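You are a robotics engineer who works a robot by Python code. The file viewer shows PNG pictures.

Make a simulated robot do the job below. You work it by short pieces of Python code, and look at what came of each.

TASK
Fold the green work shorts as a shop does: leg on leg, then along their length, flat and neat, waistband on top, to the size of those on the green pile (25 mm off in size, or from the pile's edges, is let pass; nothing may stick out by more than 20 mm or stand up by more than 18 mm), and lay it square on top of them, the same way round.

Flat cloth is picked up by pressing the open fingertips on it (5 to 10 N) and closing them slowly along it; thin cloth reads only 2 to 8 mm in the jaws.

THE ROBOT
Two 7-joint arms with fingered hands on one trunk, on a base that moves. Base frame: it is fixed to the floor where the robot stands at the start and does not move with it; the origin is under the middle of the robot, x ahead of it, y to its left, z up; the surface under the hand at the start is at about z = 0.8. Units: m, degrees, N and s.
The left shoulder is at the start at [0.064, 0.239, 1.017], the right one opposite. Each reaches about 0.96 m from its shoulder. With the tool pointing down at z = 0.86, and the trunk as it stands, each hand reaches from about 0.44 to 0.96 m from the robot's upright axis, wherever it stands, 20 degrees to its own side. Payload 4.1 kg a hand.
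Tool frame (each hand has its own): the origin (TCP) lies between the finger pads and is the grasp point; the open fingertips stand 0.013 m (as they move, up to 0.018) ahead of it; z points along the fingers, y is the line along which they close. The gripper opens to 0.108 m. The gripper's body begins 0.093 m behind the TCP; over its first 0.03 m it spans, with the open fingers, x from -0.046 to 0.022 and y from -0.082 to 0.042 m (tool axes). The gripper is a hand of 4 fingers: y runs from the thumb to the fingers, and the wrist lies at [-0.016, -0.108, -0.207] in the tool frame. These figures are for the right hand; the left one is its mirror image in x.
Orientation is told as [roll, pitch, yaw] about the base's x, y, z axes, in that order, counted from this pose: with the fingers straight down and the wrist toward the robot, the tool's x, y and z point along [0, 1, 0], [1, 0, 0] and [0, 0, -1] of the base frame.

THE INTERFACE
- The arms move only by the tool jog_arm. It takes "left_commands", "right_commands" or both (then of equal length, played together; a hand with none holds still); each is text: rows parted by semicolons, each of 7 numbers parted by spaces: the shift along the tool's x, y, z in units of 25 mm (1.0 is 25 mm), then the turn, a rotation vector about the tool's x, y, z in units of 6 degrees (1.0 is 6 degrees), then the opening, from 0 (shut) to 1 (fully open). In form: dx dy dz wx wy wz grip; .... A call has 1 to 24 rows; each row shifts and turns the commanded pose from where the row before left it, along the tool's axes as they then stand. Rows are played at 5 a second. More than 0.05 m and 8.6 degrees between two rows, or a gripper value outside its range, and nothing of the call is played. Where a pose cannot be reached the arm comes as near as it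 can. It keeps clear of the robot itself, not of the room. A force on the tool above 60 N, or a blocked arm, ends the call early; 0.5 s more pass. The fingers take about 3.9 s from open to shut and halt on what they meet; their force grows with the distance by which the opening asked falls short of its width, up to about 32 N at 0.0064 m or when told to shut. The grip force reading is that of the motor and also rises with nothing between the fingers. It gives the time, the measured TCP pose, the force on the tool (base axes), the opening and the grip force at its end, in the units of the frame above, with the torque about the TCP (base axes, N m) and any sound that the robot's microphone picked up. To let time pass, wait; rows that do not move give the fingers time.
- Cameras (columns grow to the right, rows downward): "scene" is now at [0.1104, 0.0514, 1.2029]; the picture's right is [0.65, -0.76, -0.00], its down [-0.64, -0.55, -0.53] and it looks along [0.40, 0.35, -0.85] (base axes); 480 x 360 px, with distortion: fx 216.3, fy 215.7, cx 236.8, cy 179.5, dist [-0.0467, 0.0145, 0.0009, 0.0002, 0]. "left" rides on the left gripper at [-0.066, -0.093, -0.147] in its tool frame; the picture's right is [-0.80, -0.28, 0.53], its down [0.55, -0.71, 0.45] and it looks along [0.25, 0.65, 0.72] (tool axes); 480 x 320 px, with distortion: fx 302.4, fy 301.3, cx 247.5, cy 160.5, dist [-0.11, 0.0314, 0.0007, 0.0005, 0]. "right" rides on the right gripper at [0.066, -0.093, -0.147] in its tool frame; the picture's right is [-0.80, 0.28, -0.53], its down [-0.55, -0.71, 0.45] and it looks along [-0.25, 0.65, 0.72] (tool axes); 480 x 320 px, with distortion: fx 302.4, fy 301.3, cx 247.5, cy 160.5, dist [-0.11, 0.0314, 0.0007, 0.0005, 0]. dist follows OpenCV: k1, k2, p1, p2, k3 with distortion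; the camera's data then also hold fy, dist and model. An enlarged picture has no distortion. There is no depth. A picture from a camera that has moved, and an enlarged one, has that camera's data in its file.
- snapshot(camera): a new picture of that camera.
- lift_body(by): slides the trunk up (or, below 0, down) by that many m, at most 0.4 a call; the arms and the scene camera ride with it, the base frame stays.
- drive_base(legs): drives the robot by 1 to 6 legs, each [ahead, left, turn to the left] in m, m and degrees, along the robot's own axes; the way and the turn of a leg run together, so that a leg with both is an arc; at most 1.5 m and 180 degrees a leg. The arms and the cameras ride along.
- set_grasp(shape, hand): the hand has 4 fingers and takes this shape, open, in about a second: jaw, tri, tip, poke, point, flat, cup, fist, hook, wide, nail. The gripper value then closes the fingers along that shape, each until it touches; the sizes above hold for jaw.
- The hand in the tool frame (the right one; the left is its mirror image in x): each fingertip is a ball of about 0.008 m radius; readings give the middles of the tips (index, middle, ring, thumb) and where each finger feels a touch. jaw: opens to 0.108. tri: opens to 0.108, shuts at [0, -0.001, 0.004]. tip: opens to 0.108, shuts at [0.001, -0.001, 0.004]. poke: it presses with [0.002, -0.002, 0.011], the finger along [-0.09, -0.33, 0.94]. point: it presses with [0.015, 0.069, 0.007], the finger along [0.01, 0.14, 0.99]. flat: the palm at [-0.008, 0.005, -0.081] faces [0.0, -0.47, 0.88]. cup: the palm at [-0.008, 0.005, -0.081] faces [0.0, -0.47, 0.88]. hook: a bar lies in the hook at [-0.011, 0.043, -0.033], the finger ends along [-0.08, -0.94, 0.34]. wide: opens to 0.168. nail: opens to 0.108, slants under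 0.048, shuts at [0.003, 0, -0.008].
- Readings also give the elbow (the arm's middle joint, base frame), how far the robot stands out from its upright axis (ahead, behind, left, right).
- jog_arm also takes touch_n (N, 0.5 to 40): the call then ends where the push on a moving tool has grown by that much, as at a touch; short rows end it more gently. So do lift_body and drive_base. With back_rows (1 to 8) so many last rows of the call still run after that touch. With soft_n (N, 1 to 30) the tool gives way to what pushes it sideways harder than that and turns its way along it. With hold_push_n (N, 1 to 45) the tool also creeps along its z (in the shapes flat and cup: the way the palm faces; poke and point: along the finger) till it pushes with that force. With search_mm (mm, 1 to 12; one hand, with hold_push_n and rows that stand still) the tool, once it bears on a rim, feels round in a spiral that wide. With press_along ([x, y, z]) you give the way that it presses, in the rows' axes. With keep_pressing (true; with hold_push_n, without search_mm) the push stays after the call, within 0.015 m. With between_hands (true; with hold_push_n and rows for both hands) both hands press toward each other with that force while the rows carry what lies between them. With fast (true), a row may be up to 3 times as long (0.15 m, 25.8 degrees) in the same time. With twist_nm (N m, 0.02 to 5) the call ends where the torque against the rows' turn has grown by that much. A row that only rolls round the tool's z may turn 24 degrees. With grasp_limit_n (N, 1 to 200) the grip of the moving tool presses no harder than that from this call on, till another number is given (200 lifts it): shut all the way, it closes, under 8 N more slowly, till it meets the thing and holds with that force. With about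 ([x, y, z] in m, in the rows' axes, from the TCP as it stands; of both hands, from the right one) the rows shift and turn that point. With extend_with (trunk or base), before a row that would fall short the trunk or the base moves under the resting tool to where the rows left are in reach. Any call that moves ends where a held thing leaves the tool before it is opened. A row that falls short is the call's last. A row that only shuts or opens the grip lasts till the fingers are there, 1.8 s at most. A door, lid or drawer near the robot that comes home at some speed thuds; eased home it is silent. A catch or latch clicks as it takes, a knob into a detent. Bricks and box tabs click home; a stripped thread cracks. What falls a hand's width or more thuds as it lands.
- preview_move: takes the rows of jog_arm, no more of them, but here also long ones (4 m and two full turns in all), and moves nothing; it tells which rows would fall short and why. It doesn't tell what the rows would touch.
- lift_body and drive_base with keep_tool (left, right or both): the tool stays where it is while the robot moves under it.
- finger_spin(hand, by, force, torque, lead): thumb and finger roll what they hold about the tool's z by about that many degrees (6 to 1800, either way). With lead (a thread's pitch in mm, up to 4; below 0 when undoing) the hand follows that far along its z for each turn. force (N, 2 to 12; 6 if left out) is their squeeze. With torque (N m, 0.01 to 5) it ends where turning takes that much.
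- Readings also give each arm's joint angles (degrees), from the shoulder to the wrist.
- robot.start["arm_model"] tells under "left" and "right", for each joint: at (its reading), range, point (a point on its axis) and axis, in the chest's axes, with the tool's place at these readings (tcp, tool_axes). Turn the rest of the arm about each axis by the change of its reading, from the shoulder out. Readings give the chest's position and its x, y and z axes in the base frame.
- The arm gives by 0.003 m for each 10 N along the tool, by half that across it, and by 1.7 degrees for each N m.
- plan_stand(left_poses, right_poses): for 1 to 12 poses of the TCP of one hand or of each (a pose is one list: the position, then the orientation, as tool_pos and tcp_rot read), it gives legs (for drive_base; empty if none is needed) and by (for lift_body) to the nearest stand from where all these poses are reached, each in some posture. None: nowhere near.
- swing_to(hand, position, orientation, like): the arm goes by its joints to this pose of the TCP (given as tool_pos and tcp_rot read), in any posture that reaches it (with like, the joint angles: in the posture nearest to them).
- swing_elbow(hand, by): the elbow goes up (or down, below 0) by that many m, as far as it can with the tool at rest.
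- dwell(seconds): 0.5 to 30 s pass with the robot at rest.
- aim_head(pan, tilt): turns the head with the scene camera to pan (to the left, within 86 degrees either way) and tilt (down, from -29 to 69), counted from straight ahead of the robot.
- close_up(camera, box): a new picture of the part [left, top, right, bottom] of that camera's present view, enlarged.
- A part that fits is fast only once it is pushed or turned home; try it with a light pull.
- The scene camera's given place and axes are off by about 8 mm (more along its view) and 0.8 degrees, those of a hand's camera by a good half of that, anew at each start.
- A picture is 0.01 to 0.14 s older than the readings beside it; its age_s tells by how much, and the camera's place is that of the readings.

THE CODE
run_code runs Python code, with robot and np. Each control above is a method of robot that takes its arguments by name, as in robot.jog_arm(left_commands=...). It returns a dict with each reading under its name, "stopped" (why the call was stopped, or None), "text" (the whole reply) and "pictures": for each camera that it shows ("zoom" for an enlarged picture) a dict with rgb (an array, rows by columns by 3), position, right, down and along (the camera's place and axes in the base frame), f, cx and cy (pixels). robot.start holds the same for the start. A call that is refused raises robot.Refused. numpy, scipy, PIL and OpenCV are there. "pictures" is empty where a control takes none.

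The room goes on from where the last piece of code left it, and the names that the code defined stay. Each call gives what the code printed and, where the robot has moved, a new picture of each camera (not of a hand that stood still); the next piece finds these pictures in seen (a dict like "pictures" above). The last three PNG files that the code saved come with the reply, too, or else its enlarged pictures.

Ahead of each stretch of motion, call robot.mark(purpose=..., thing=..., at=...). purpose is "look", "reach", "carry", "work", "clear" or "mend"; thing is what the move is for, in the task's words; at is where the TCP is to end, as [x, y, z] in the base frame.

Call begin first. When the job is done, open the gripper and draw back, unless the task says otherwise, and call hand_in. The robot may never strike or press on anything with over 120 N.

Request:
begin()

```text
The code runs in /workdir/runs/start0.
time_s: 0.0
left_tool_pos: [0.3767, 0.5599, 1.0434]
left_tcp_rot: [-0.1, 0.0, 0.0]
left_ft_force: [0.0, 0.0, 0.0]
left_wrist_torque: [0.0, 0.0, 0.0]
left_gripper_width: 0.1076
left_finger_force: 0.0
left_shape: jaw
left_fingertips: [[-0.0084, 0.0604, 0.0037], [0.0104, 0.0621, 0.0046], [0.028, 0.0619, 0.0001], [0.0069, -0.0609, 0.0021]]
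left_joint angles: [-16.2, 82.6, 65.1, 123.6, 96.1, -101.2, 24.8]
left_elbow: [0.04, 0.622, 0.997]
right_tool_pos: [0.5609, 0.0384, 1.0127]
right_tcp_rot: [-0.3, 0.0, 0.0]
right_ft_force: [0.0, 0.0, 0.0]
right_wrist_torque: [0.0, 0.0, 0.0]
right_gripper_width: 0.108
right_finger_force: 0.1
right_shape: jaw
right_fingertips: [[0.009, 0.0614, 0.0043], [-0.0102, 0.0624, 0.0043], [-0.0281, 0.0624, 0.0004], [-0.0075, -0.061, 0.0023]]
right_joint angles: [106.8, 39.5, -65.9, 96.9, -103.7, 94.4, -101.0]
right_elbow: [0.437, -0.31, 1.19]
trunk travel left (down, up): [-0.522, 0.418]
robot x, y, heading: [-0.0028, -0.0044, -0.0]
stands out: [0.64, 0.29, 0.69, 0.37]
chest position: [0.003, 0.0021, 1.0155]
chest axes: [[1.0, 0.0, -0.0029], [0.0, 1.0, -0.0021], [0.0029, 0.0021, 1.0]]
head pan, tilt: [40.6, 57.6]
at 0 s; pictures: scene, right, left
```

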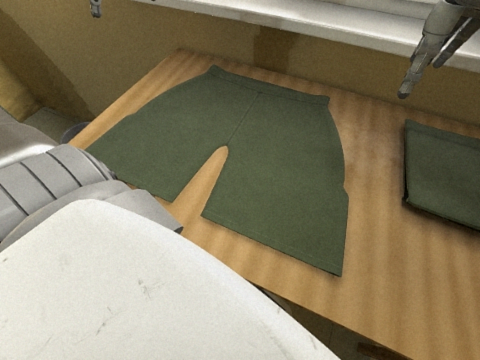

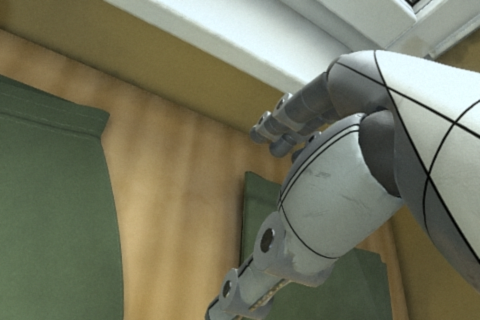

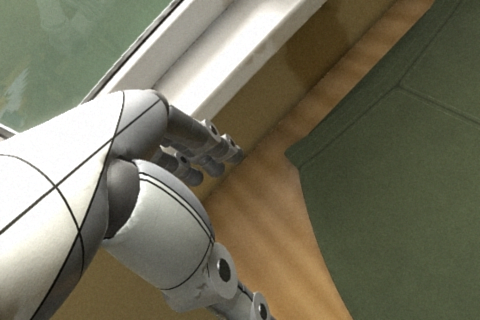

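```python
import numpy as np, cv2
print(robot.start.keys())
for k,v in robot.start['pictures'].items():
    print(k,{a:(b if a!='rgb' else b.shape) for a,b in v.items()})
print(robot.start['arm_model'])
print(robot.start['text'])
print([m for m in dir(robot) if not m.startswith('_')])
```

```text
dict_keys(['stopped', 'text', 'time_s', 'left_tool_pos', 'left_tcp_rot', 'left_ft_force', 'left_wrist_torque', 'left_gripper_width', 'left_finger_force', 'left_shape', 'left_fingertips', 'left_joint angles', 'left_elbow', 'right_tool_pos', 'right_tcp_rot', 'right_ft_force', 'right_wrist_torque', 'right_gripper_width', 'right_finger_force', 'right_shape', 'right_fingertips', 'right_joint angles', 'right_elbow', 'trunk travel left (down, up)', 'robot x, y, heading', 'stands out', 'chest position', 'chest axes', 'head pan, tilt', 'pictures', 'arm_model'])
scene {'position': array([0.1104, 0.0514, 1.2029]), 'right': array([ 6.514e-01, -7.588e-01, -3.000e-04]), 'down': array([-0.6421, -0.551 , -0.5331]), 'along': array([ 0.4043,  0.3474, -0.8461]), 'f': 216.3, 'cx': 236.8, 'cy': 179.5, 'fy': 215.7, 'dist': array([-0.0467,  0.0145,  0.0009,  0.0002,  0.    ]), 'model': 'radial', 'age_s': 0.037, 'rgb': (360, 480, 3)}
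right {'position': array([0.469 , 0.1039, 1.1598]), 'right': array([ 0.2821, -0.7951,  0.5369]), 'down': array([-0.7062, -0.5508, -0.445 ]), 'along': array([ 0.6495, -0.2537, -0.7168]), 'f': 302.4, 'cx': 247.5, 'cy': 160.5, 'fy': 301.3, 'dist': array([-0.11  ,  0.0314,  0.0007,  0.0005,  0.    ]), 'model': 'radial', 'age_s': 0.027, 'rgb': (320, 480, 3)}
left {'position': array([0.2841, 0.493 , 1.191 ]), 'right': array([-0.2835, -0.7986, -0.5309]), 'down': array([-0.7054,  0.5487, -0.4487]), 'along': array([ 0.6497,  0.2473, -0.7189]), 'f': 302.4, 'cx': 247.5, 'cy': 160.5, 'fy': 301.3, 'dist': array([-0.11  ,  0.0314,  0.0007,  0.0005,  0.    ]), 'model': 'radial', 'age_s': 0.054, 'rgb': (320, 480, 3)}
{'left': {'at': [-16.18, 82.59, 65.13, 123.64, 96.09, -101.2, 24.82], 'range': [[-66.0, 170.0], [-23.0, 147.0], [-147.0, 147.0], [2.0, 144.0], [-164.0, 164.0], [-115.0, 115.0], [-172.0, 172.0]], 'point': [[0.067, 0.1635, 0.0008], [0.061, 0.2368, 0.0018], [0.0477, 0.3502, -0.011], [0.0366, 0.6198, -0.017], [0.1069, 0.6048, 0.0666], [0.261, 0.571, 0.2391], [0.2944, 0.5712, 0.1954]], 'axis': [[0.0009, -0.9547, -0.2975], [0.9612, 0.0829, -0.2632], [0.1157, -0.987, 0.1115], [0.7667, 0.0173, -0.6418], [-0.5898, 0.4138, -0.6935], [-0.3335, -0.9069, -0.2575], [-0.6069, -0.0025, 0.7948]], 'slides': [False, False, False, False, False, False, False], 'tcp': [0.3706, 0.5555, 0.0328], 'tool_axes': [[-0.0001, 1.0, 0.0031], [1.0, 0.0001, 0.0064], [0.0064, 0.0031, -1.0]]}, 'right': {'at': [106.79, 39.51, -65.86, 96.93, -103.68, 94.44, -101.01], 'range': [[-66.0, 170.0], [-23.0, 147.0], [-147.0, 147.0], [2.0, 144.0], [-164.0, 164.0], [-115.0, 115.0], [-172.0, 172.0]], 'point': [[0.067, -0.1678, 0.0001], [0.0878, -0.2332, 0.0268], [0.1894, -0.2659, 0.0693], [0.4332, -0.3122, 0.1754], [0.4727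, -0.2141, 0.2064], [0.4454, 0.0181, 0.2072], [0.4788, 0.0181, 0.1635]], 'axis': [[-0.0009, -0.956, 0.2935], [0.2916, -0.281, -0.9144], [0.8845, -0.2847, 0.3695], [-0.415, -0.1184, 0.9021], [0.1047, 0.9787, 0.1766], [-0.78, 0.191, -0.5959], [0.607, -0.0007, -0.7947]], 'slides': [False, False, False, False, False, False, False], 'tcp': [0.555, 0.0341, 0.001], 'tool_axes': [[0.0005, 1.0, -0.0005], [1.0, -0.0005, 0.0065], [0.0065, -0.0005, -1.0]]}}
time_s: 0.0
left_tool_pos: [0.3767, 0.5599, 1.0434]
left_tcp_rot: [-0.1, 0.0, 0.0]
left_ft_force: [0.0, 0.0, 0.0]
left_wrist_torque: [0.0, 0.0, 0.0]
left_gripper_width: 0.1076
left_finger_force: 0.0
left_shape: jaw
left_fingertips: [[-0.0084, 0.0604, 0.0037], [0.0104, 0.0621, 0.0046], [0.028, 0.0619, 0.0001], [0.0069, -0.0609, 0.0021]]
left_joint angles: [-16.2, 82.6, 65.1, 123.6, 96.1, -101.2, 24.8]
left_elbow: [0.04, 0.622, 0.997]
right_tool_pos: [0.5609, 0.0384, 1.0127]
right_tcp_rot: [-0.3, 0.0, 0.0]
right_ft_force: [0.0, 0.0, 0.0]
right_wrist_torque: [0.0, 0.0, 0.0]
right_gripper_width: 0.108
right_finger_force: 0.1
right_shape: jaw
right_fingertips: [[0.009, 0.0614, 0.0043], [-0.0102, 0.0624, 0.0043], [-0.0281, 0.0624, 0.0004], [-0.0075, -0.061, 0.0023]]
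right_joint angles: [106.8, 39.5, -65.9, 96.9, -103.7, 94.4, -101.0]
right_elbow: [0.437, -0.31, 1.19]
trunk travel left (down, up): [-0.522, 0.418]
robot x, y, heading: [-0.0028, -0.0044, -0.0]
stands out: [0.64, 0.29, 0.69, 0.37]
chest position: [0.003, 0.0021, 1.0155]
chest axes: [[1.0, 0.0, -0.0029], [0.0, 1.0, -0.0021], [0.0029, 0.0021, 1.0]]
head pan, tilt: [40.6, 57.6]
['Refused', 'start']
at 0 s; pictures: none, as the robot has not moved
```

```python
from PIL import Image
import pickle, os
store={}
def save(img,name,scale=1):
    im=Image.fromarray(img)
    if scale!=1: im=im.resize((int(im.width*scale),int(im.height*scale)),Image.LANCZOS)
    im.save(name)
r=robot.snapshot(camera='scene'); store['s0']=r['pictures']['scene']
save(store['s0']['rgb'],'s0.png',2.5)
r=robot.close_up(camera='scene',box=[70,40,370,290]); store['z0']=r['pictures']['zoom']
print({a:(b if a!='rgb' else b.shape) for a,b in store['z0'].items()})
save(store['z0']['rgb'],'z0.png',1.5)
```

```text
{'position': array([0.1104, 0.0514, 1.2029]), 'right': array([ 6.514e-01, -7.588e-01, -3.000e-04]), 'down': array([-0.6421, -0.551 , -0.5331]), 'along': array([ 0.4043,  0.3474, -0.8461]), 'f': 299.0, 'cx': 264.5, 'cy': 200.6, 'age_s': 0.037, 'rgb': (358, 480, 3)}
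at 0 s; pictures: s0.png, z0.png
```

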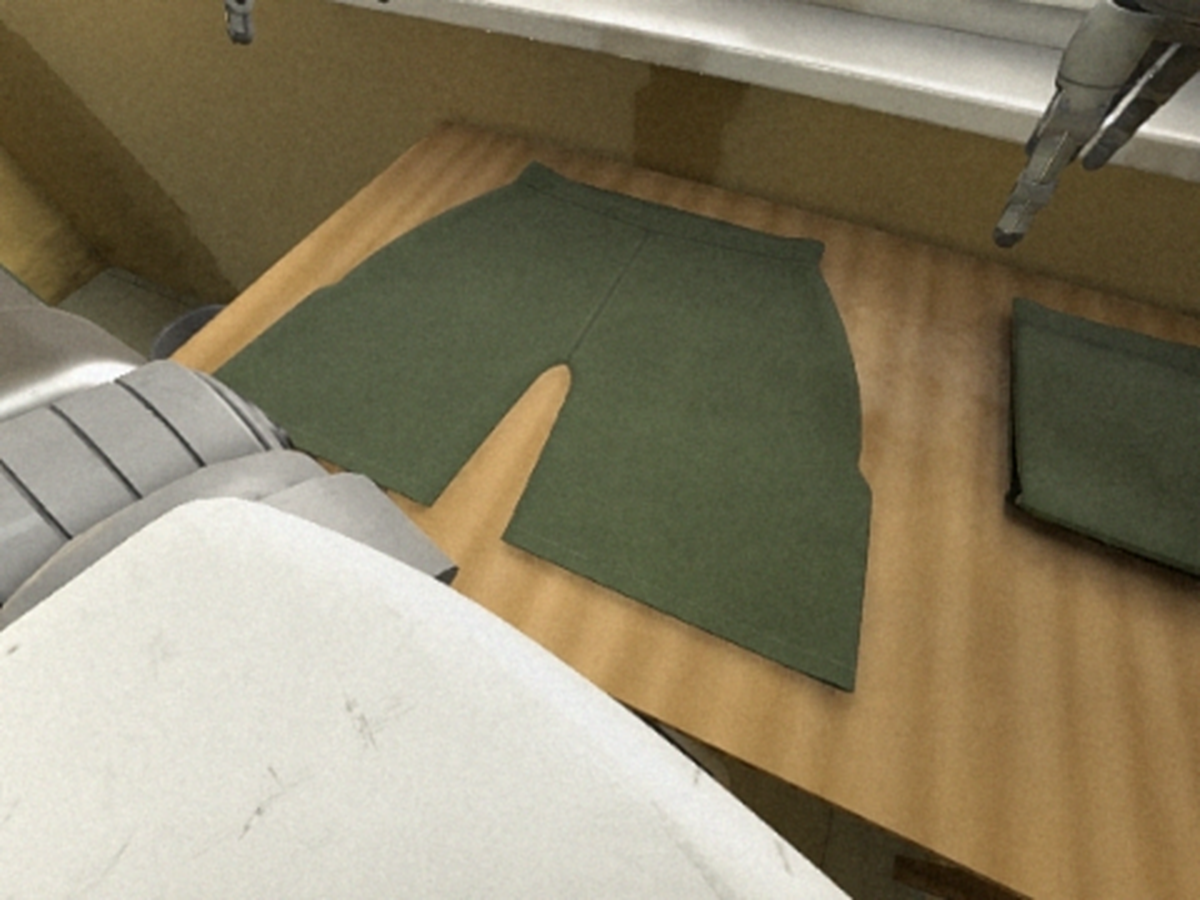

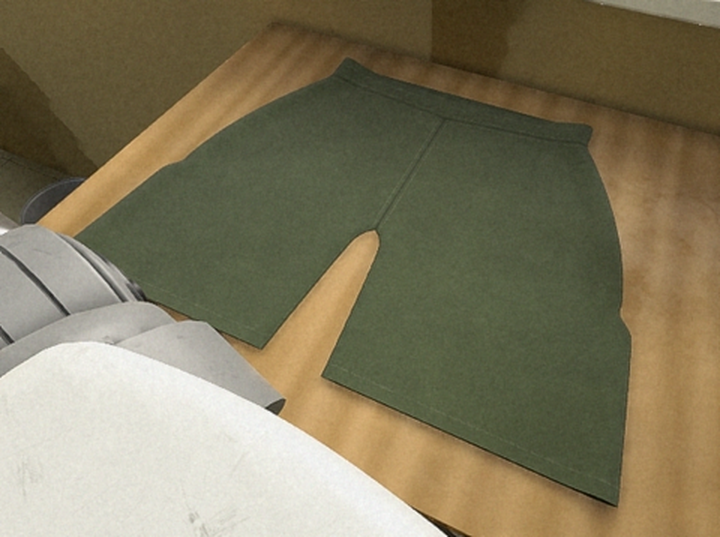

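```python
def ray(c,u,v):
    f=c['f']; fy=c.get('fy',f)
    if 'dist' in c and c['dist'] is not None:
        K=np.array([[f,0,c['cx']],[0,fy,c['cy']],[0,0,1.]])
        p=cv2.undistortPoints(np.array([[[u,v]]],float),K,np.array(c['dist'],float))[0,0]
    else: p=np.array([(u-c['cx'])/f,(v-c['cy'])/fy])
    d=np.array(c['right'])*p[0]+np.array(c['down'])*p[1]+np.array(c['along'])
    return np.array(c['position']),d/np.linalg.norm(d)
def hit(c,u,v,z=0.8):
    o,d=ray(c,u,v); return o+d*(z-o[2])/d[2]
def proj(c,P):
    P=np.atleast_2d(np.array(P,float))-np.array(c['position'])
    X=P@np.array(c['right']);Y=P@np.array(c['down']);Z=P@np.array(c['along'])
    Zs=np.where(Z>1e-3,Z,1e-3)
    x=X/Zs;y=Y/Zs
    bad=Z<=1e-3
    if 'dist' in c and c['dist'] is not None:
        k1,k2,p1,p2,k3=c['dist']; r2=x*x+y*y
        bad|=r2>3.0
        s=1+k1*r2+k2*r2**2+k3*r2**3
        x,y=x*s+2*p1*x*y+p2*(r2+2*x*x), y*s+p1*(r2+2*y*y)+2*p2*x*y
    u=x*c['f']+c['cx']; v=y*c.get('fy',c['f'])+c['cy']
    u=np.where(bad,-1e4,u); v=np.where(bad,-1e4,v)
    return np.stack([u,v],1)
def tri(*obs):
    A=np.zeros((3,3));b=np.zeros(3);rs=[]
    for c,u,v in obs:
        o,d=ray(c,u,v);M=np.eye(3)-np.outer(d,d);A+=M;b+=M@o;rs.append((o,M))
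    p=np.linalg.solve(A,b)
    return p,[float(np.linalg.norm(M@(p-o))) for o,M in rs]
def top(c,z=0.8,xr=(0.1,0.8),yr=(-0.45,0.85),res=0.001,grid=0.05):
    xs=np.arange(xr[1],xr[0],-res); ys=np.arange(yr[1],yr[0],-res)
    X,Y=np.meshgrid(xs,ys,indexing='ij')
    uv=proj(c,np.stack([X.ravel(),Y.ravel(),np.full(X.size,z)],1)).astype(np.float32)
    im=cv2.remap(c['rgb'],uv[:,0].reshape(X.shape),uv[:,1].reshape(X.shape),cv2.INTER_CUBIC)
    im=np.ascontiguousarray(im)
    if grid:
        ov=im.copy()
        for x in np.arange(np.ceil(xr[0]/grid)*grid,xr[1],grid):
            r_=int(round((xr[1]-x)/res)); cv2.line(ov,(0,r_),(im.shape[1],r_),(255,255,255),1)
        for y in np.arange(np.ceil(yr[0]/grid)*grid,yr[1],grid):
            c_=int(round((yr[1]-y)/res)); cv2.line(ov,(c_,0),(c_,im.shape[0]),(255,255,255),1)
        im=cv2.addWeighted(im,0.8,ov,0.2,0)
        for x in np.arange(np.ceil(xr[0]/grid)*grid,xr[1],grid):
            r_=int(round((xr[1]-x)/res)); cv2.putText(im,'%.2f'%x,(2,r_-2),0,0.4,(255,255,0),1)
        for y in np.arange(np.ceil(yr[0]/grid)*grid,yr[1],grid):
            c_=int(round((yr[1]-y)/res)); cv2.putText(im,'%.2f'%y,(c_-15,12),0,0.4,(255,255,0),1)
    return im
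store['r0']=robot.start['pictures']['right'];store['l0']=robot.start['pictures']['left']
save(top(store['s0']),'t0.png')
robot.mark(purpose='look',thing='green pile',at=[0.5609,0.0384,1.0127])
r=robot.aim_head(pan=-12,tilt=55)
print(r['text'])
store['s1']=robot.snapshot(camera='scene')['pictures']['scene']
save(top(store['s1'],yr=(-0.7,0.6)),'t1.png')
save(store['s1']['rgb'],'s1.png',2.5)
```

```text
time_s: 1.6
left_tool_pos: [0.3763, 0.5597, 1.0431]
left_tcp_rot: [-0.1, 0.0, 0.0]
left_ft_force: [0.1, 0.0, 0.1]
left_wrist_torque: [0.03, 0.04, 0.05]
left_gripper_width: 0.1076
left_finger_force: 0.2
left_shape: jaw
left_fingertips: [[-0.0084, 0.0604, 0.0037], [0.0104, 0.0621, 0.0046], [0.028, 0.0619, 0.0001], [0.0069, -0.0609, 0.0021]]
left_joint angles: [-16.2, 82.5, 65.2, 123.7, 96.2, -101.3, 24.9]
left_elbow: [0.039, 0.622, 0.997]
right_tool_pos: [0.561, 0.0386, 1.0128]
right_tcp_rot: [-0.3, 0.0, 0.0]
right_ft_force: [0.0, 0.5, 0.0]
right_wrist_torque: [-0.12, 0.04, -0.08]
right_gripper_width: 0.108
right_finger_force: 0.1
right_shape: jaw
right_fingertips: [[0.009, 0.0614, 0.0043], [-0.0102, 0.0624, 0.0043], [-0.0281, 0.0624, 0.0004], [-0.0075, -0.061, 0.0023]]
right_joint angles: [106.8, 39.5, -65.9, 96.8, -103.6, 94.5, -101.1]
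right_elbow: [0.437, -0.309, 1.19]
trunk travel left (down, up): [-0.522, 0.418]
robot x, y, heading: [-0.0028, -0.0044, -0.0]
stands out: [0.64, 0.29, 0.69, 0.37]
chest position: [0.003, 0.0021, 1.0155]
chest axes: [[1.0, 0.0, -0.0029], [0.0, 1.0, -0.0021], [0.0029, 0.0021, 1.0]]
head pan, tilt: [-11.9, 54.9]
at 2 s; pictures: scene, t0.png, t1.png, s1.png
```

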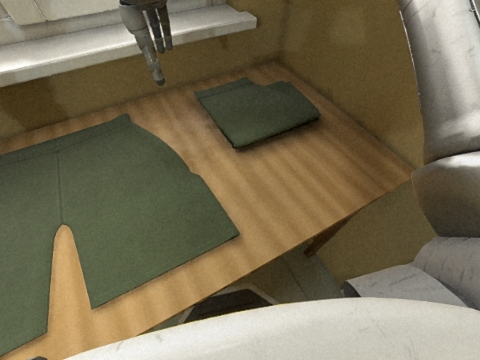

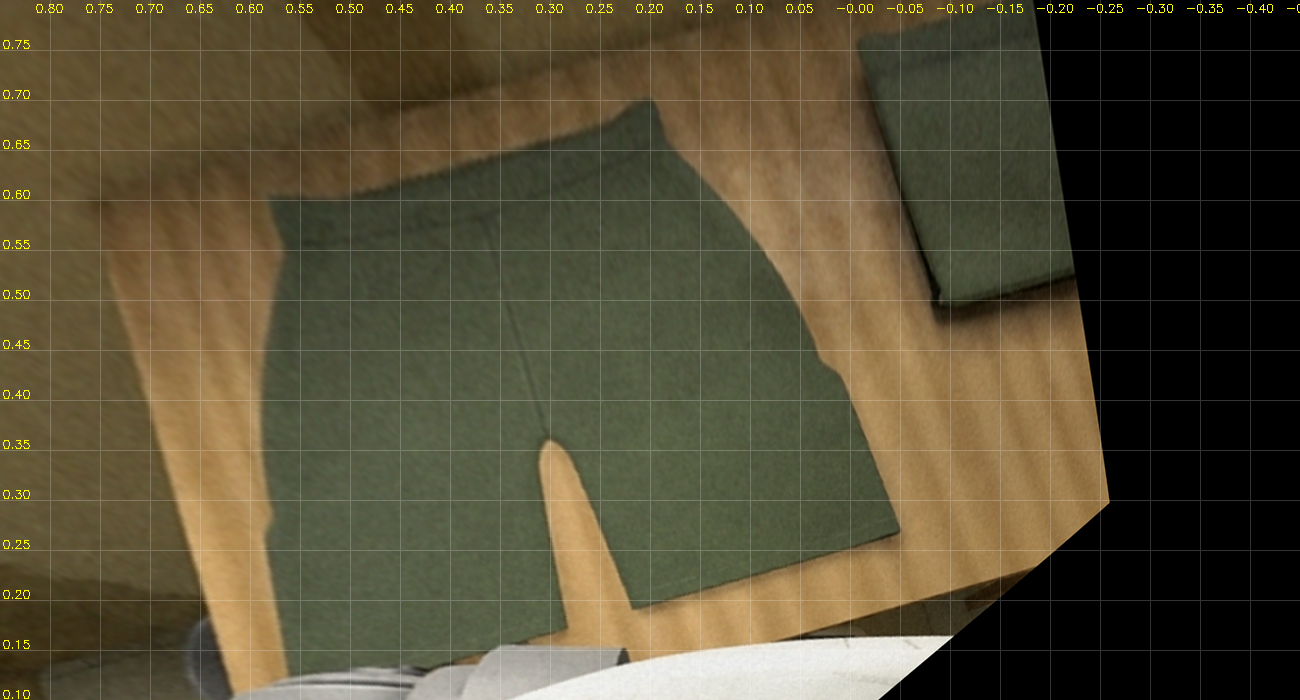

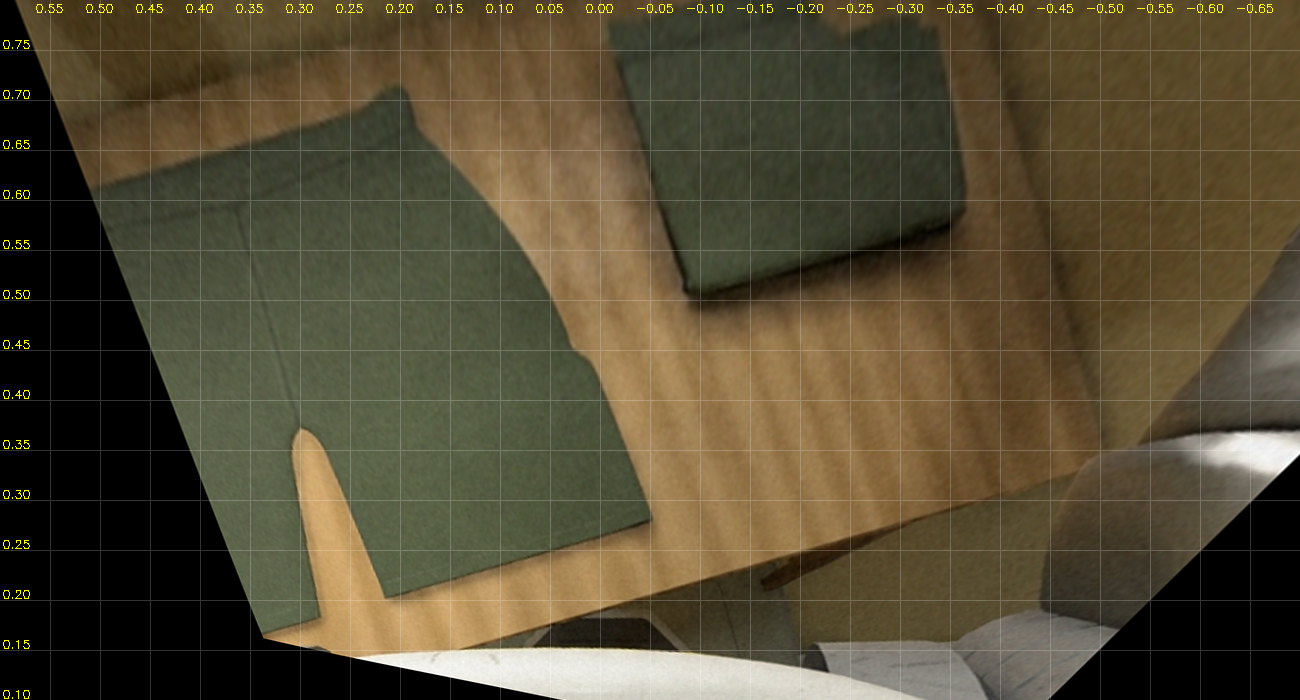

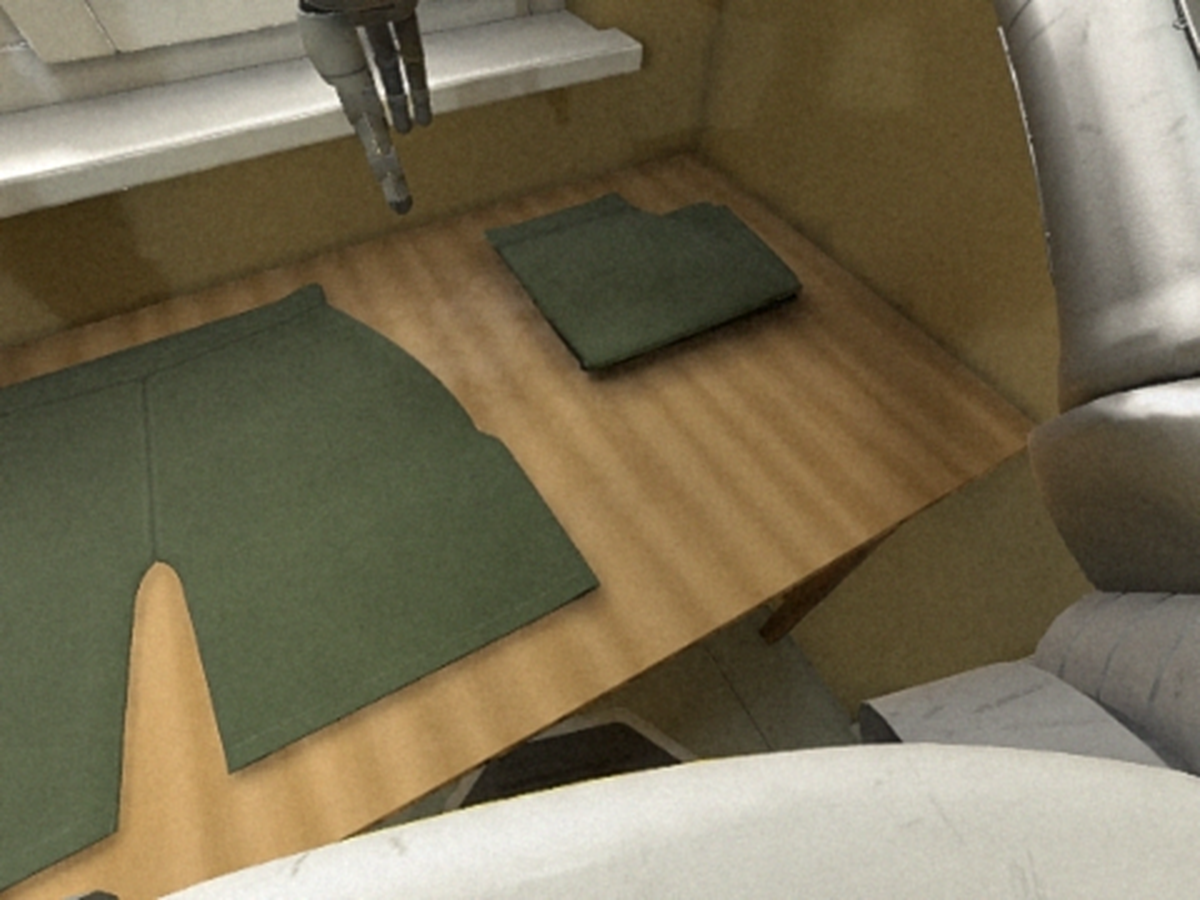

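```python
r=robot.close_up(camera='scene',box=[180,60,340,170]); store['zp1']=r['pictures']['zoom']
save(store['zp1']['rgb'],'zp1.png',2.2)
store['r1']=robot.snapshot(camera='right')['pictures']['right']
store['l1']=robot.snapshot(camera='left')['pictures']['left']
save(store['r1']['rgb'],'r1.png',2.5)
save(store['l1']['rgb'],'l1.png',2.5)
```

```text
at 2 s; pictures: zp1.png, r1.png, l1.png
```

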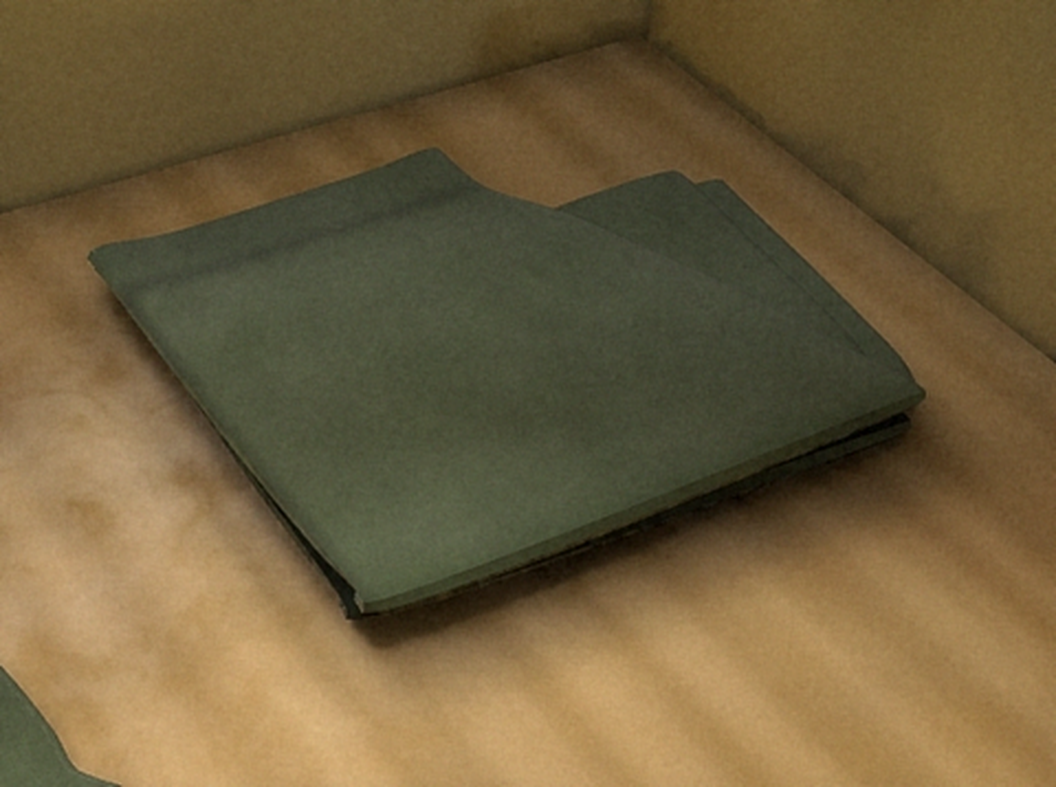

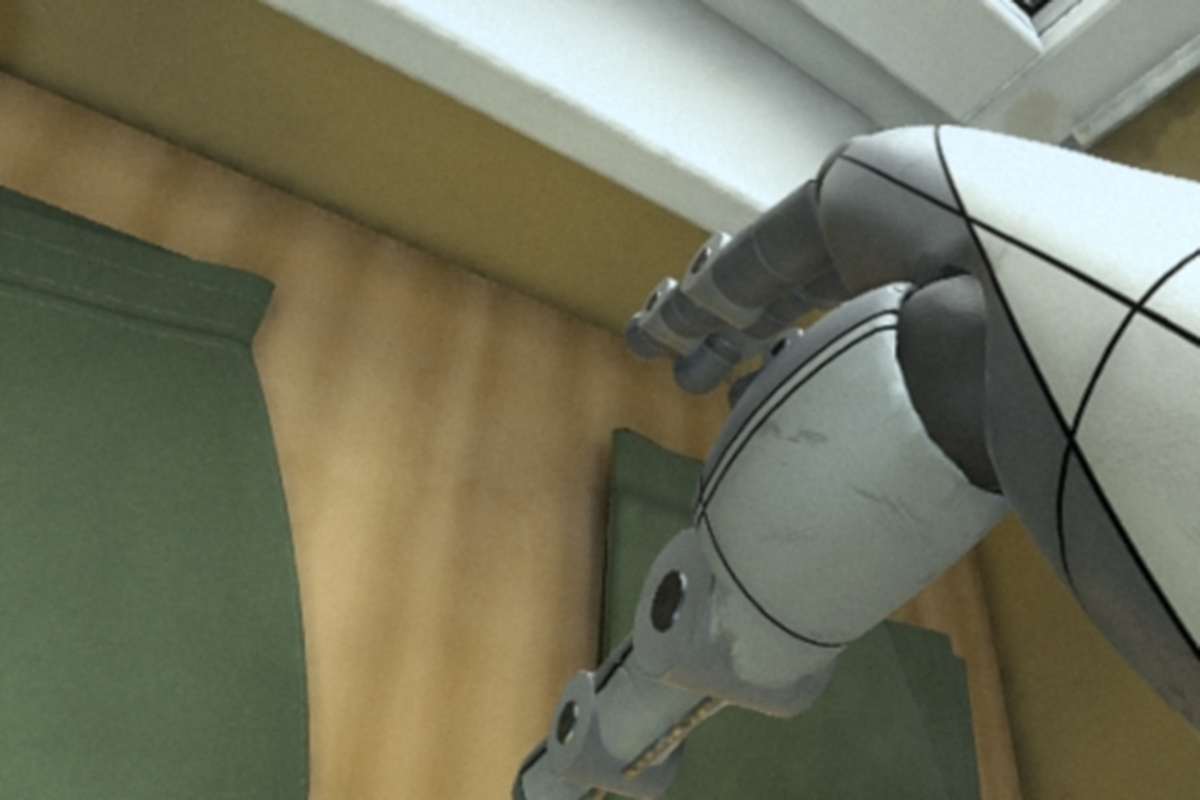

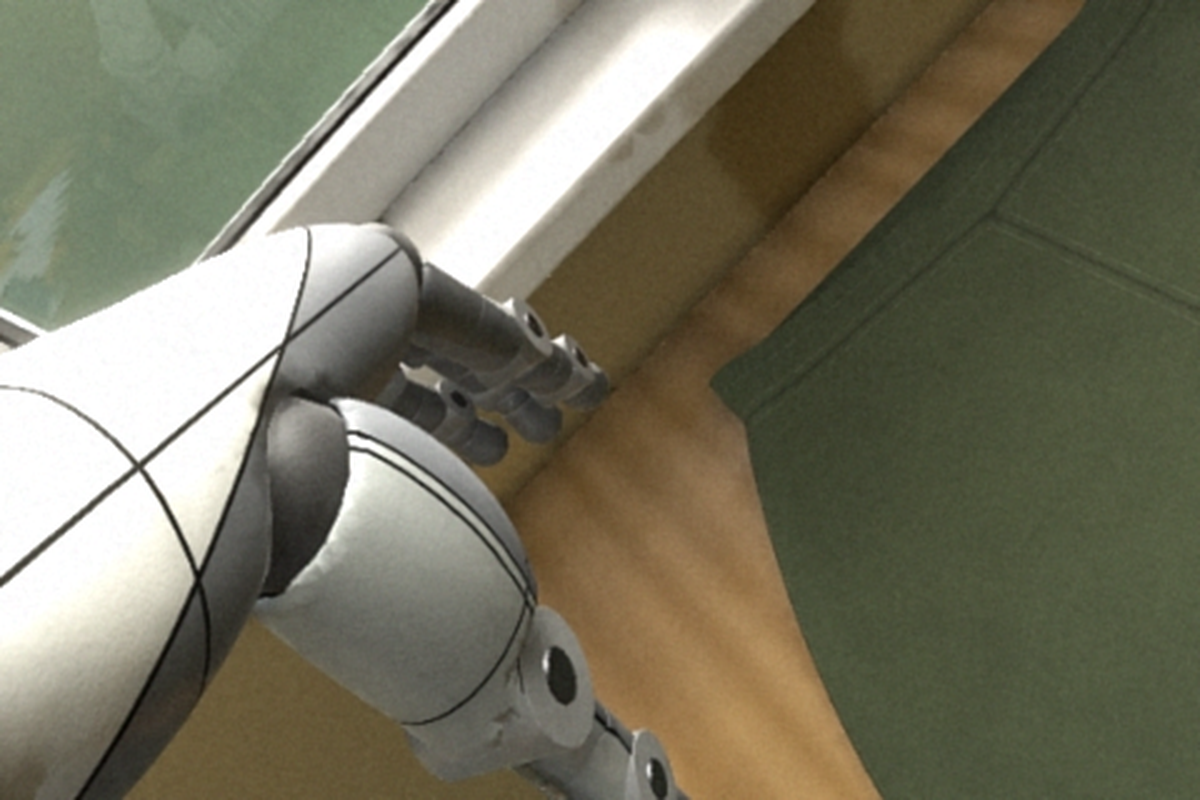

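```python
def o(k,U,V,s=2.5): return (store[k],(U+.5)/s-.5,(V+.5)/s-.5)
np.set_printoptions(precision=4,suppress=True)
print('waistR',tri(o('r1',275,285),o('s0',824,241)),tri(o('r1',275,285),o('s1',321,284)))
print('waistR low',tri(o('r1',251,346),o('s0',820,270)),tri(o('r1',251,346),o('s1',328,304)))
print('waistL',tri(o('l1',709,382),o('s0',533,161)))
print('fly',tri(o('l1',995,214),o('s0',648,229)),tri(o('l1',995,214),o('s1',146,377)))
print('pile',tri(o('r1',615,429),o('s0',1015,297)),tri(o('r1',615,429),o('s1',485,232)))
print('pile R', tri(o('r1',947,634),o('zp1',677,171,2.2)),tri(o('r1',965,658),o('zp1',722,181,2.2)))
save(top(store['r1'],xr=(0.3,0.95),yr=(-0.45,0.55)),'tr.png')
save(top(store['l1'],xr=(0.2,0.85),yr=(0.1,0.85)),'tl.png')
save(top(store['zp1'],z=0.82,xr=(0.4,0.9),yr=(-0.5,0.1),res=0.0006),'tp.png')
```

```text
waistR (array([0.7348, 0.1991, 0.7797]), [0.007982281957348918, 0.0079822819573489]) (array([0.7264, 0.1934, 0.7901]), [0.005026333383406374, 0.00502633338340637])
waistR low (array([0.7019, 0.1856, 0.7642]), [0.004206798475108605, 0.004206798475108587]) (array([0.6843, 0.181 , 0.7914]), [0.0053279510086323536, 0.005327951008632242])
waistL (array([0.5868, 0.5602, 0.8172]), [0.0036184597078653025, 0.0036184597078654764])
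fly (array([0.576 , 0.3626, 0.8117]), [0.0037555065295319843, 0.0037555065295320823]) (array([0.5875, 0.3579, 0.8046]), [0.001048929088283642, 0.0010489290882838148])
pile (array([ 0.7624, -0.0156,  0.8048]), [0.00997668288636581, 0.009976682886365811]) (array([ 0.7497, -0.0135,  0.8208]), [0.006802570106949533, 0.006802570106949657])
pile R (array([ 0.7577, -0.3064,  0.8257]), [0.008721716616016761, 0.008721716616016858]) (array([ 0.7488, -0.3277,  0.824 ]), [0.009648365541341878, 0.009648365541341962])
at 2 s; pictures: tr.png, tl.png, tp.png
```

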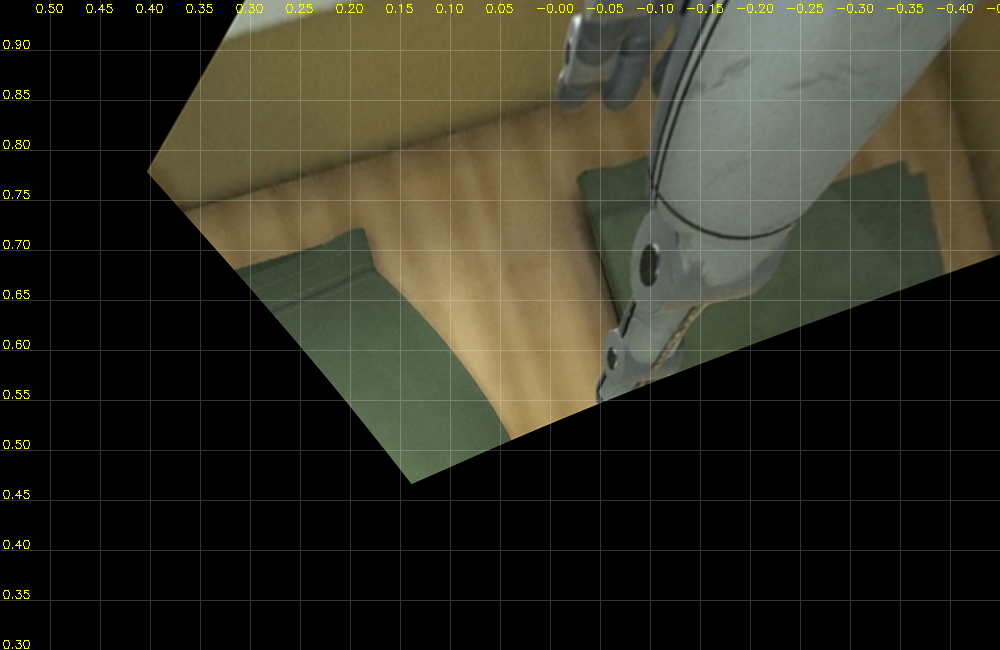

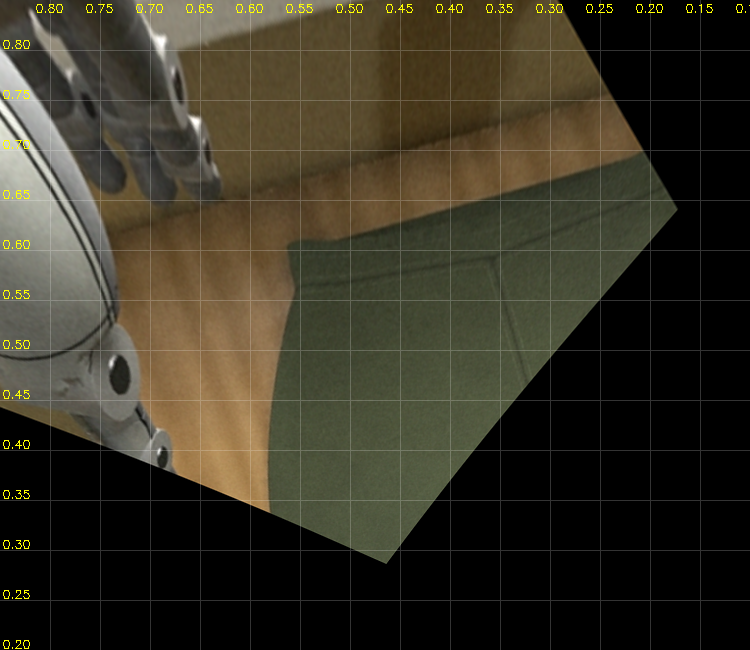

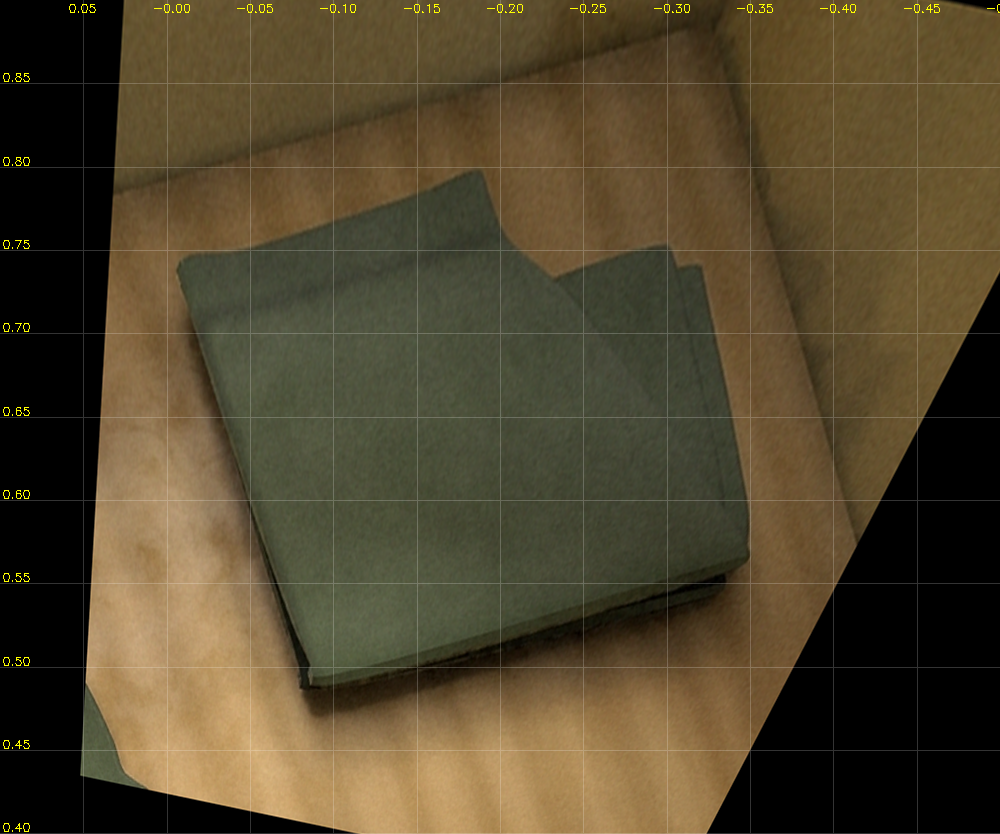

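```python
r=robot.close_up(camera='scene',box=[180,190,260,250]); store['zh1']=r['pictures']['zoom']
save(store['zh1']['rgb'],'zh1.png',2)
r=robot.close_up(camera='scene',box=[30,270,130,345]); store['zh2']=r['pictures']['zoom']
save(store['zh2']['rgb'],'zh2.png',2)
r=robot.close_up(camera='scene',box=[205,110,275,162]); store['zh3']=r['pictures']['zoom']
save(store['zh3']['rgb'],'zh3.png',2)
# sill edges: planes through camera & image line; intersect planes from 2 cameras
th=np.radians(16); A=np.array([np.cos(th),np.sin(th),0]); L=np.array([-np.sin(th),np.cos(th),0]); Z=np.array([0,0,1.])
def al(p): return np.array([p@A,p@L,p[2]])
def line2d(k,U,V):
    o_,d=ray(*o(k,U,V)); return np.array([o_@A,o_[2]]),np.array([d@A,d[2]])
def inter(ls):
    M=np.zeros((2,2));b=np.zeros(2)
    for p,d in ls:
        d=d/np.linalg.norm(d);Q=np.eye(2)-np.outer(d,d);M+=Q;b+=Q@p
    return np.linalg.solve(M,b)
print('sill lower front',inter([line2d('r1',262,0),line2d('r1',720,230),line2d('s1',0,218),line2d('s1',640,69)]),inter([line2d('l1',812,8),line2d('l1',530,297),line2d('s1',0,218),line2d('s1',640,69)]))
print('sill upper front',inter([line2d('r1',350,0),line2d('r1',750,205),line2d('s1',0,190),line2d('s1',640,45)]),inter([line2d('l1',765,0),line2d('l1',480,290),line2d('s1',0,190),line2d('s1',640,45)]))
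for k,U,V in [('r1',0,70),('r1',620,333),('s1',0,348),('s1',690,152),('l1',990,0),('l1',510,500),('s0',445,122),('s1',1030,432),('s1',345,835),('s0',170,355)]:
    print(k,al(hit(*o(k,U,V),z=0.8)))
```

```text
sill lower front [0.7987 0.9269] [0.7404 0.9509]
sill upper front [0.7895 0.9556] [0.7485 0.9709]
r1 [0.8112 0.1497 0.8   ]
r1 [ 0.8149 -0.2384  0.8   ]
s1 [0.7981 0.3292 0.8   ]
s1 [ 0.7958 -0.5768  0.8   ]
l1 [0.7961 0.0229 0.8   ]
l1 [0.7959 0.5366 0.8   ]
s0 [0.7806 0.5618 0.8   ]
s1 [ 0.1932 -0.5666  0.8   ]
s1 [0.1849 0.0905 0.8   ]
s0 [0.2754 0.5648 0.8   ]
at 2 s; pictures: zh1.png, zh2.png, zh3.png
```

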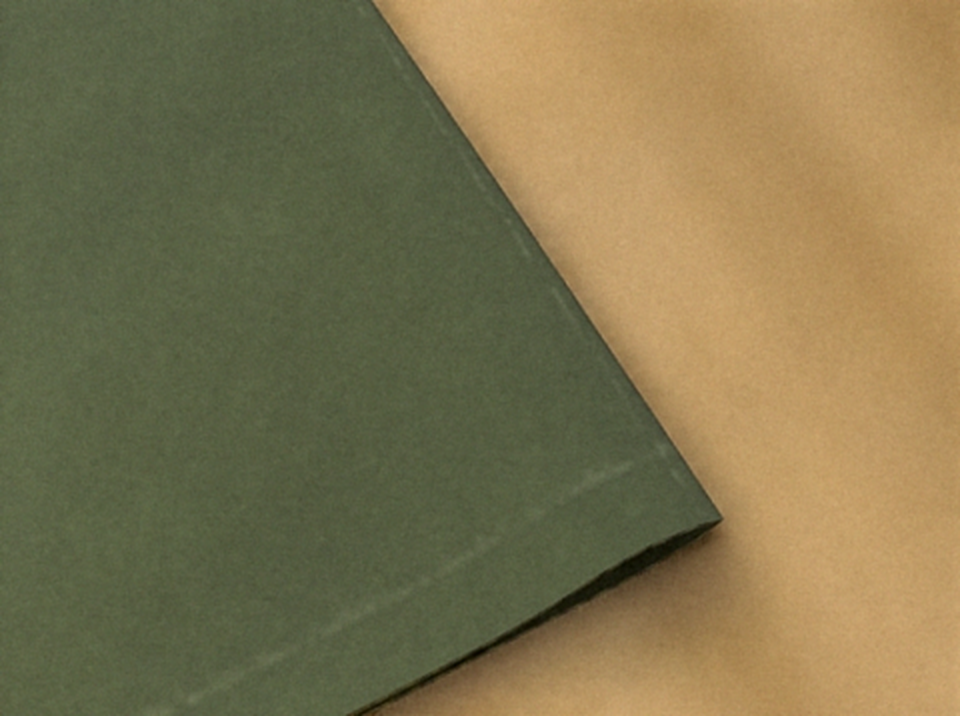

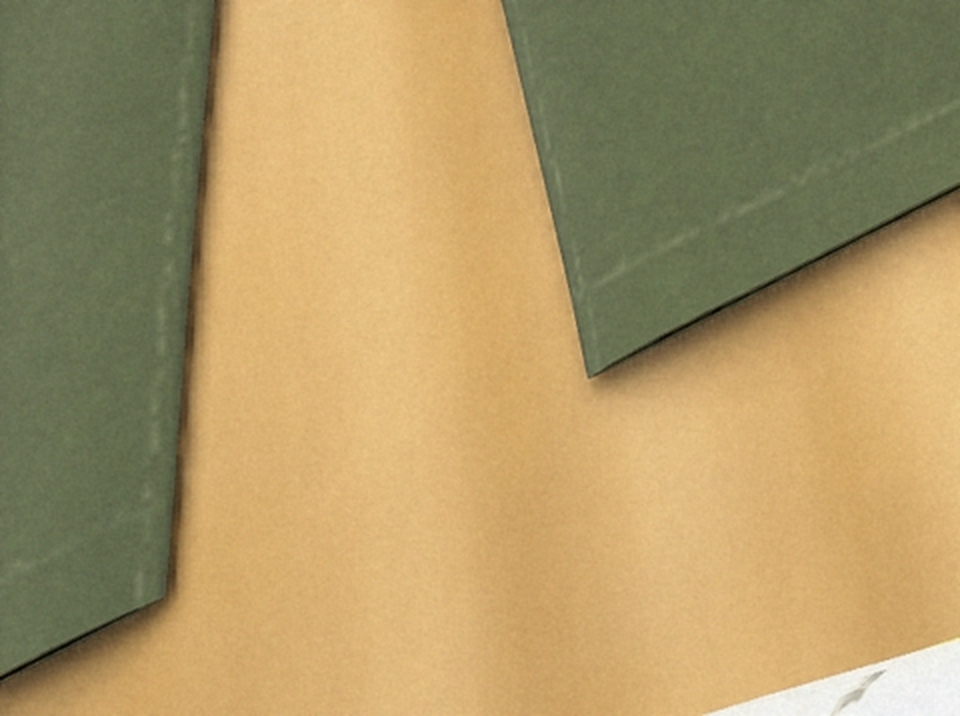

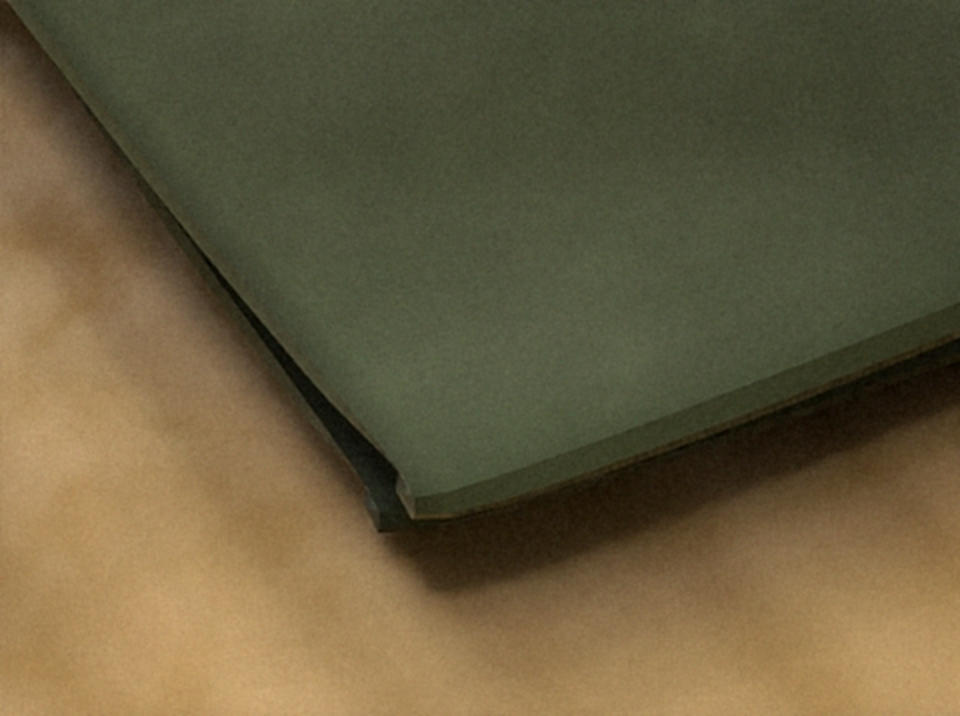

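```python
import time
from scipy.spatial.transform import Rotation as Rot
def W(a,l,z): return A*a+L*l+Z*z
def topT(c,z=0.8,ar=(0.15,0.85),lr=(-0.6,0.6),res=0.001,grid=0.05,gain=1.0):
    as_=np.arange(ar[1],ar[0],-res); ls=np.arange(lr[1],lr[0],-res)
    X,Y=np.meshgrid(as_,ls,indexing='ij')
    P=np.outer(X.ravel(),A)+np.outer(Y.ravel(),L)+Z*z
    uv=proj(c,P).astype(np.float32)
    im=cv2.remap(c['rgb'],uv[:,0].reshape(X.shape),uv[:,1].reshape(X.shape),cv2.INTER_CUBIC)
    im=np.ascontiguousarray(np.clip(im.astype(float)*gain,0,255).astype(np.uint8))
    if grid:
        ov=im.copy()
        ga=np.arange(np.ceil(ar[0]/grid)*grid,ar[1],grid); gl=np.arange(np.ceil(lr[0]/grid)*grid,lr[1],grid)
        for x in ga:
            r_=int(round((ar[1]-x)/res)); cv2.line(ov,(0,r_),(im.shape[1],r_),(255,255,255),1)
        for y in gl:
            c_=int(round((lr[1]-y)/res)); cv2.line(ov,(c_,0),(c_,im.shape[0]),(255,255,255),1)
        im=cv2.addWeighted(im,0.82,ov,0.18,0)
        for x in ga:
            r_=int(round((ar[1]-x)/res)); cv2.putText(im,'%.2f'%x,(2,r_-2),0,0.4,(255,255,0),1)
        for y in gl:
            c_=int(round((lr[1]-y)/res)); cv2.putText(im,'%.2f'%y,(c_-15,12),0,0.4,(255,255,0),1)
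    return im
save(topT(store['s0'],z=0.803,gain=1.3),'t0.png'); save(topT(store['s1'],z=0.803,gain=1.3),'t1.png')
save(topT(store['l1'],z=0.803,gain=1.3),'t2.png')
AM=robot.start['arm_model']
def rotm(ax,t):
    x,y,z=ax;c=np.cos(t);s=np.sin(t);C=1-c
    return np.array([[c+x*x*C,x*y*C-z*s,x*z*C+y*s],[y*x*C+z*s,c+y*y*C,y*z*C-x*s],[z*x*C-y*s,z*y*C+x*s,c+z*z*C]])
MD={}
for h in AM:
    m=AM[h]; ax=np.array(m['axis']); ax/=np.linalg.norm(ax,axis=1)[:,None]
    MD[h]=dict(q0=np.radians(m['at']),rng=np.radians(m['range']),pt=np.array(m['point']),ax=ax,tcp=np.array(m['tcp']),R=Rot.from_matrix(np.array(m['tool_axes']).T).as_matrix())
def fk(h,q):
    m=MD[h];R=np.eye(3);t=np.zeros(3);pts=[];axs=[]
    for i in range(7):
        p=R@m['pt'][i]+t;a=R@m['ax'][i];pts.append(p);axs.append(a)
        Ri=rotm(a,q[i]-m['q0'][i]);R=Ri@R;t=Ri@(t-p)+p
    return R@m['tcp']+t,R@m['R'],np.array(pts),np.array(axs)
for h in MD:
    for q4 in [2,30,60,90,120,144]:
        q=MD[h]['q0'].copy();q[3]=np.radians(q4);p,R,pts,_=fk(h,q)
        print(h,q4,np.linalg.norm(pts[5]-pts[1]).round(3), R.T@(pts[5]-p))
```

```text
left 2 0.718 [ 0.0162 -0.1083 -0.2069]
left 30 0.726 [ 0.0162 -0.1083 -0.2069]
left 60 0.686 [ 0.0162 -0.1083 -0.2069]
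left 90 0.6 [ 0.0162 -0.1083 -0.2069]
left 120 0.474 [ 0.0162 -0.1083 -0.2069]
left 144 0.349 [ 0.0162 -0.1083 -0.2069]
right 2 0.716 [-0.0162 -0.1082 -0.2069]
right 30 0.691 [-0.0162 -0.1082 -0.2069]
right 60 0.618 [-0.0162 -0.1082 -0.2069]
right 90 0.504 [-0.0162 -0.1082 -0.2069]
right 120 0.357 [-0.0162 -0.1082 -0.2069]
right 144 0.223 [-0.0162 -0.1082 -0.2069]
at 2 s; pictures: t0.png, t1.png, t2.png
```

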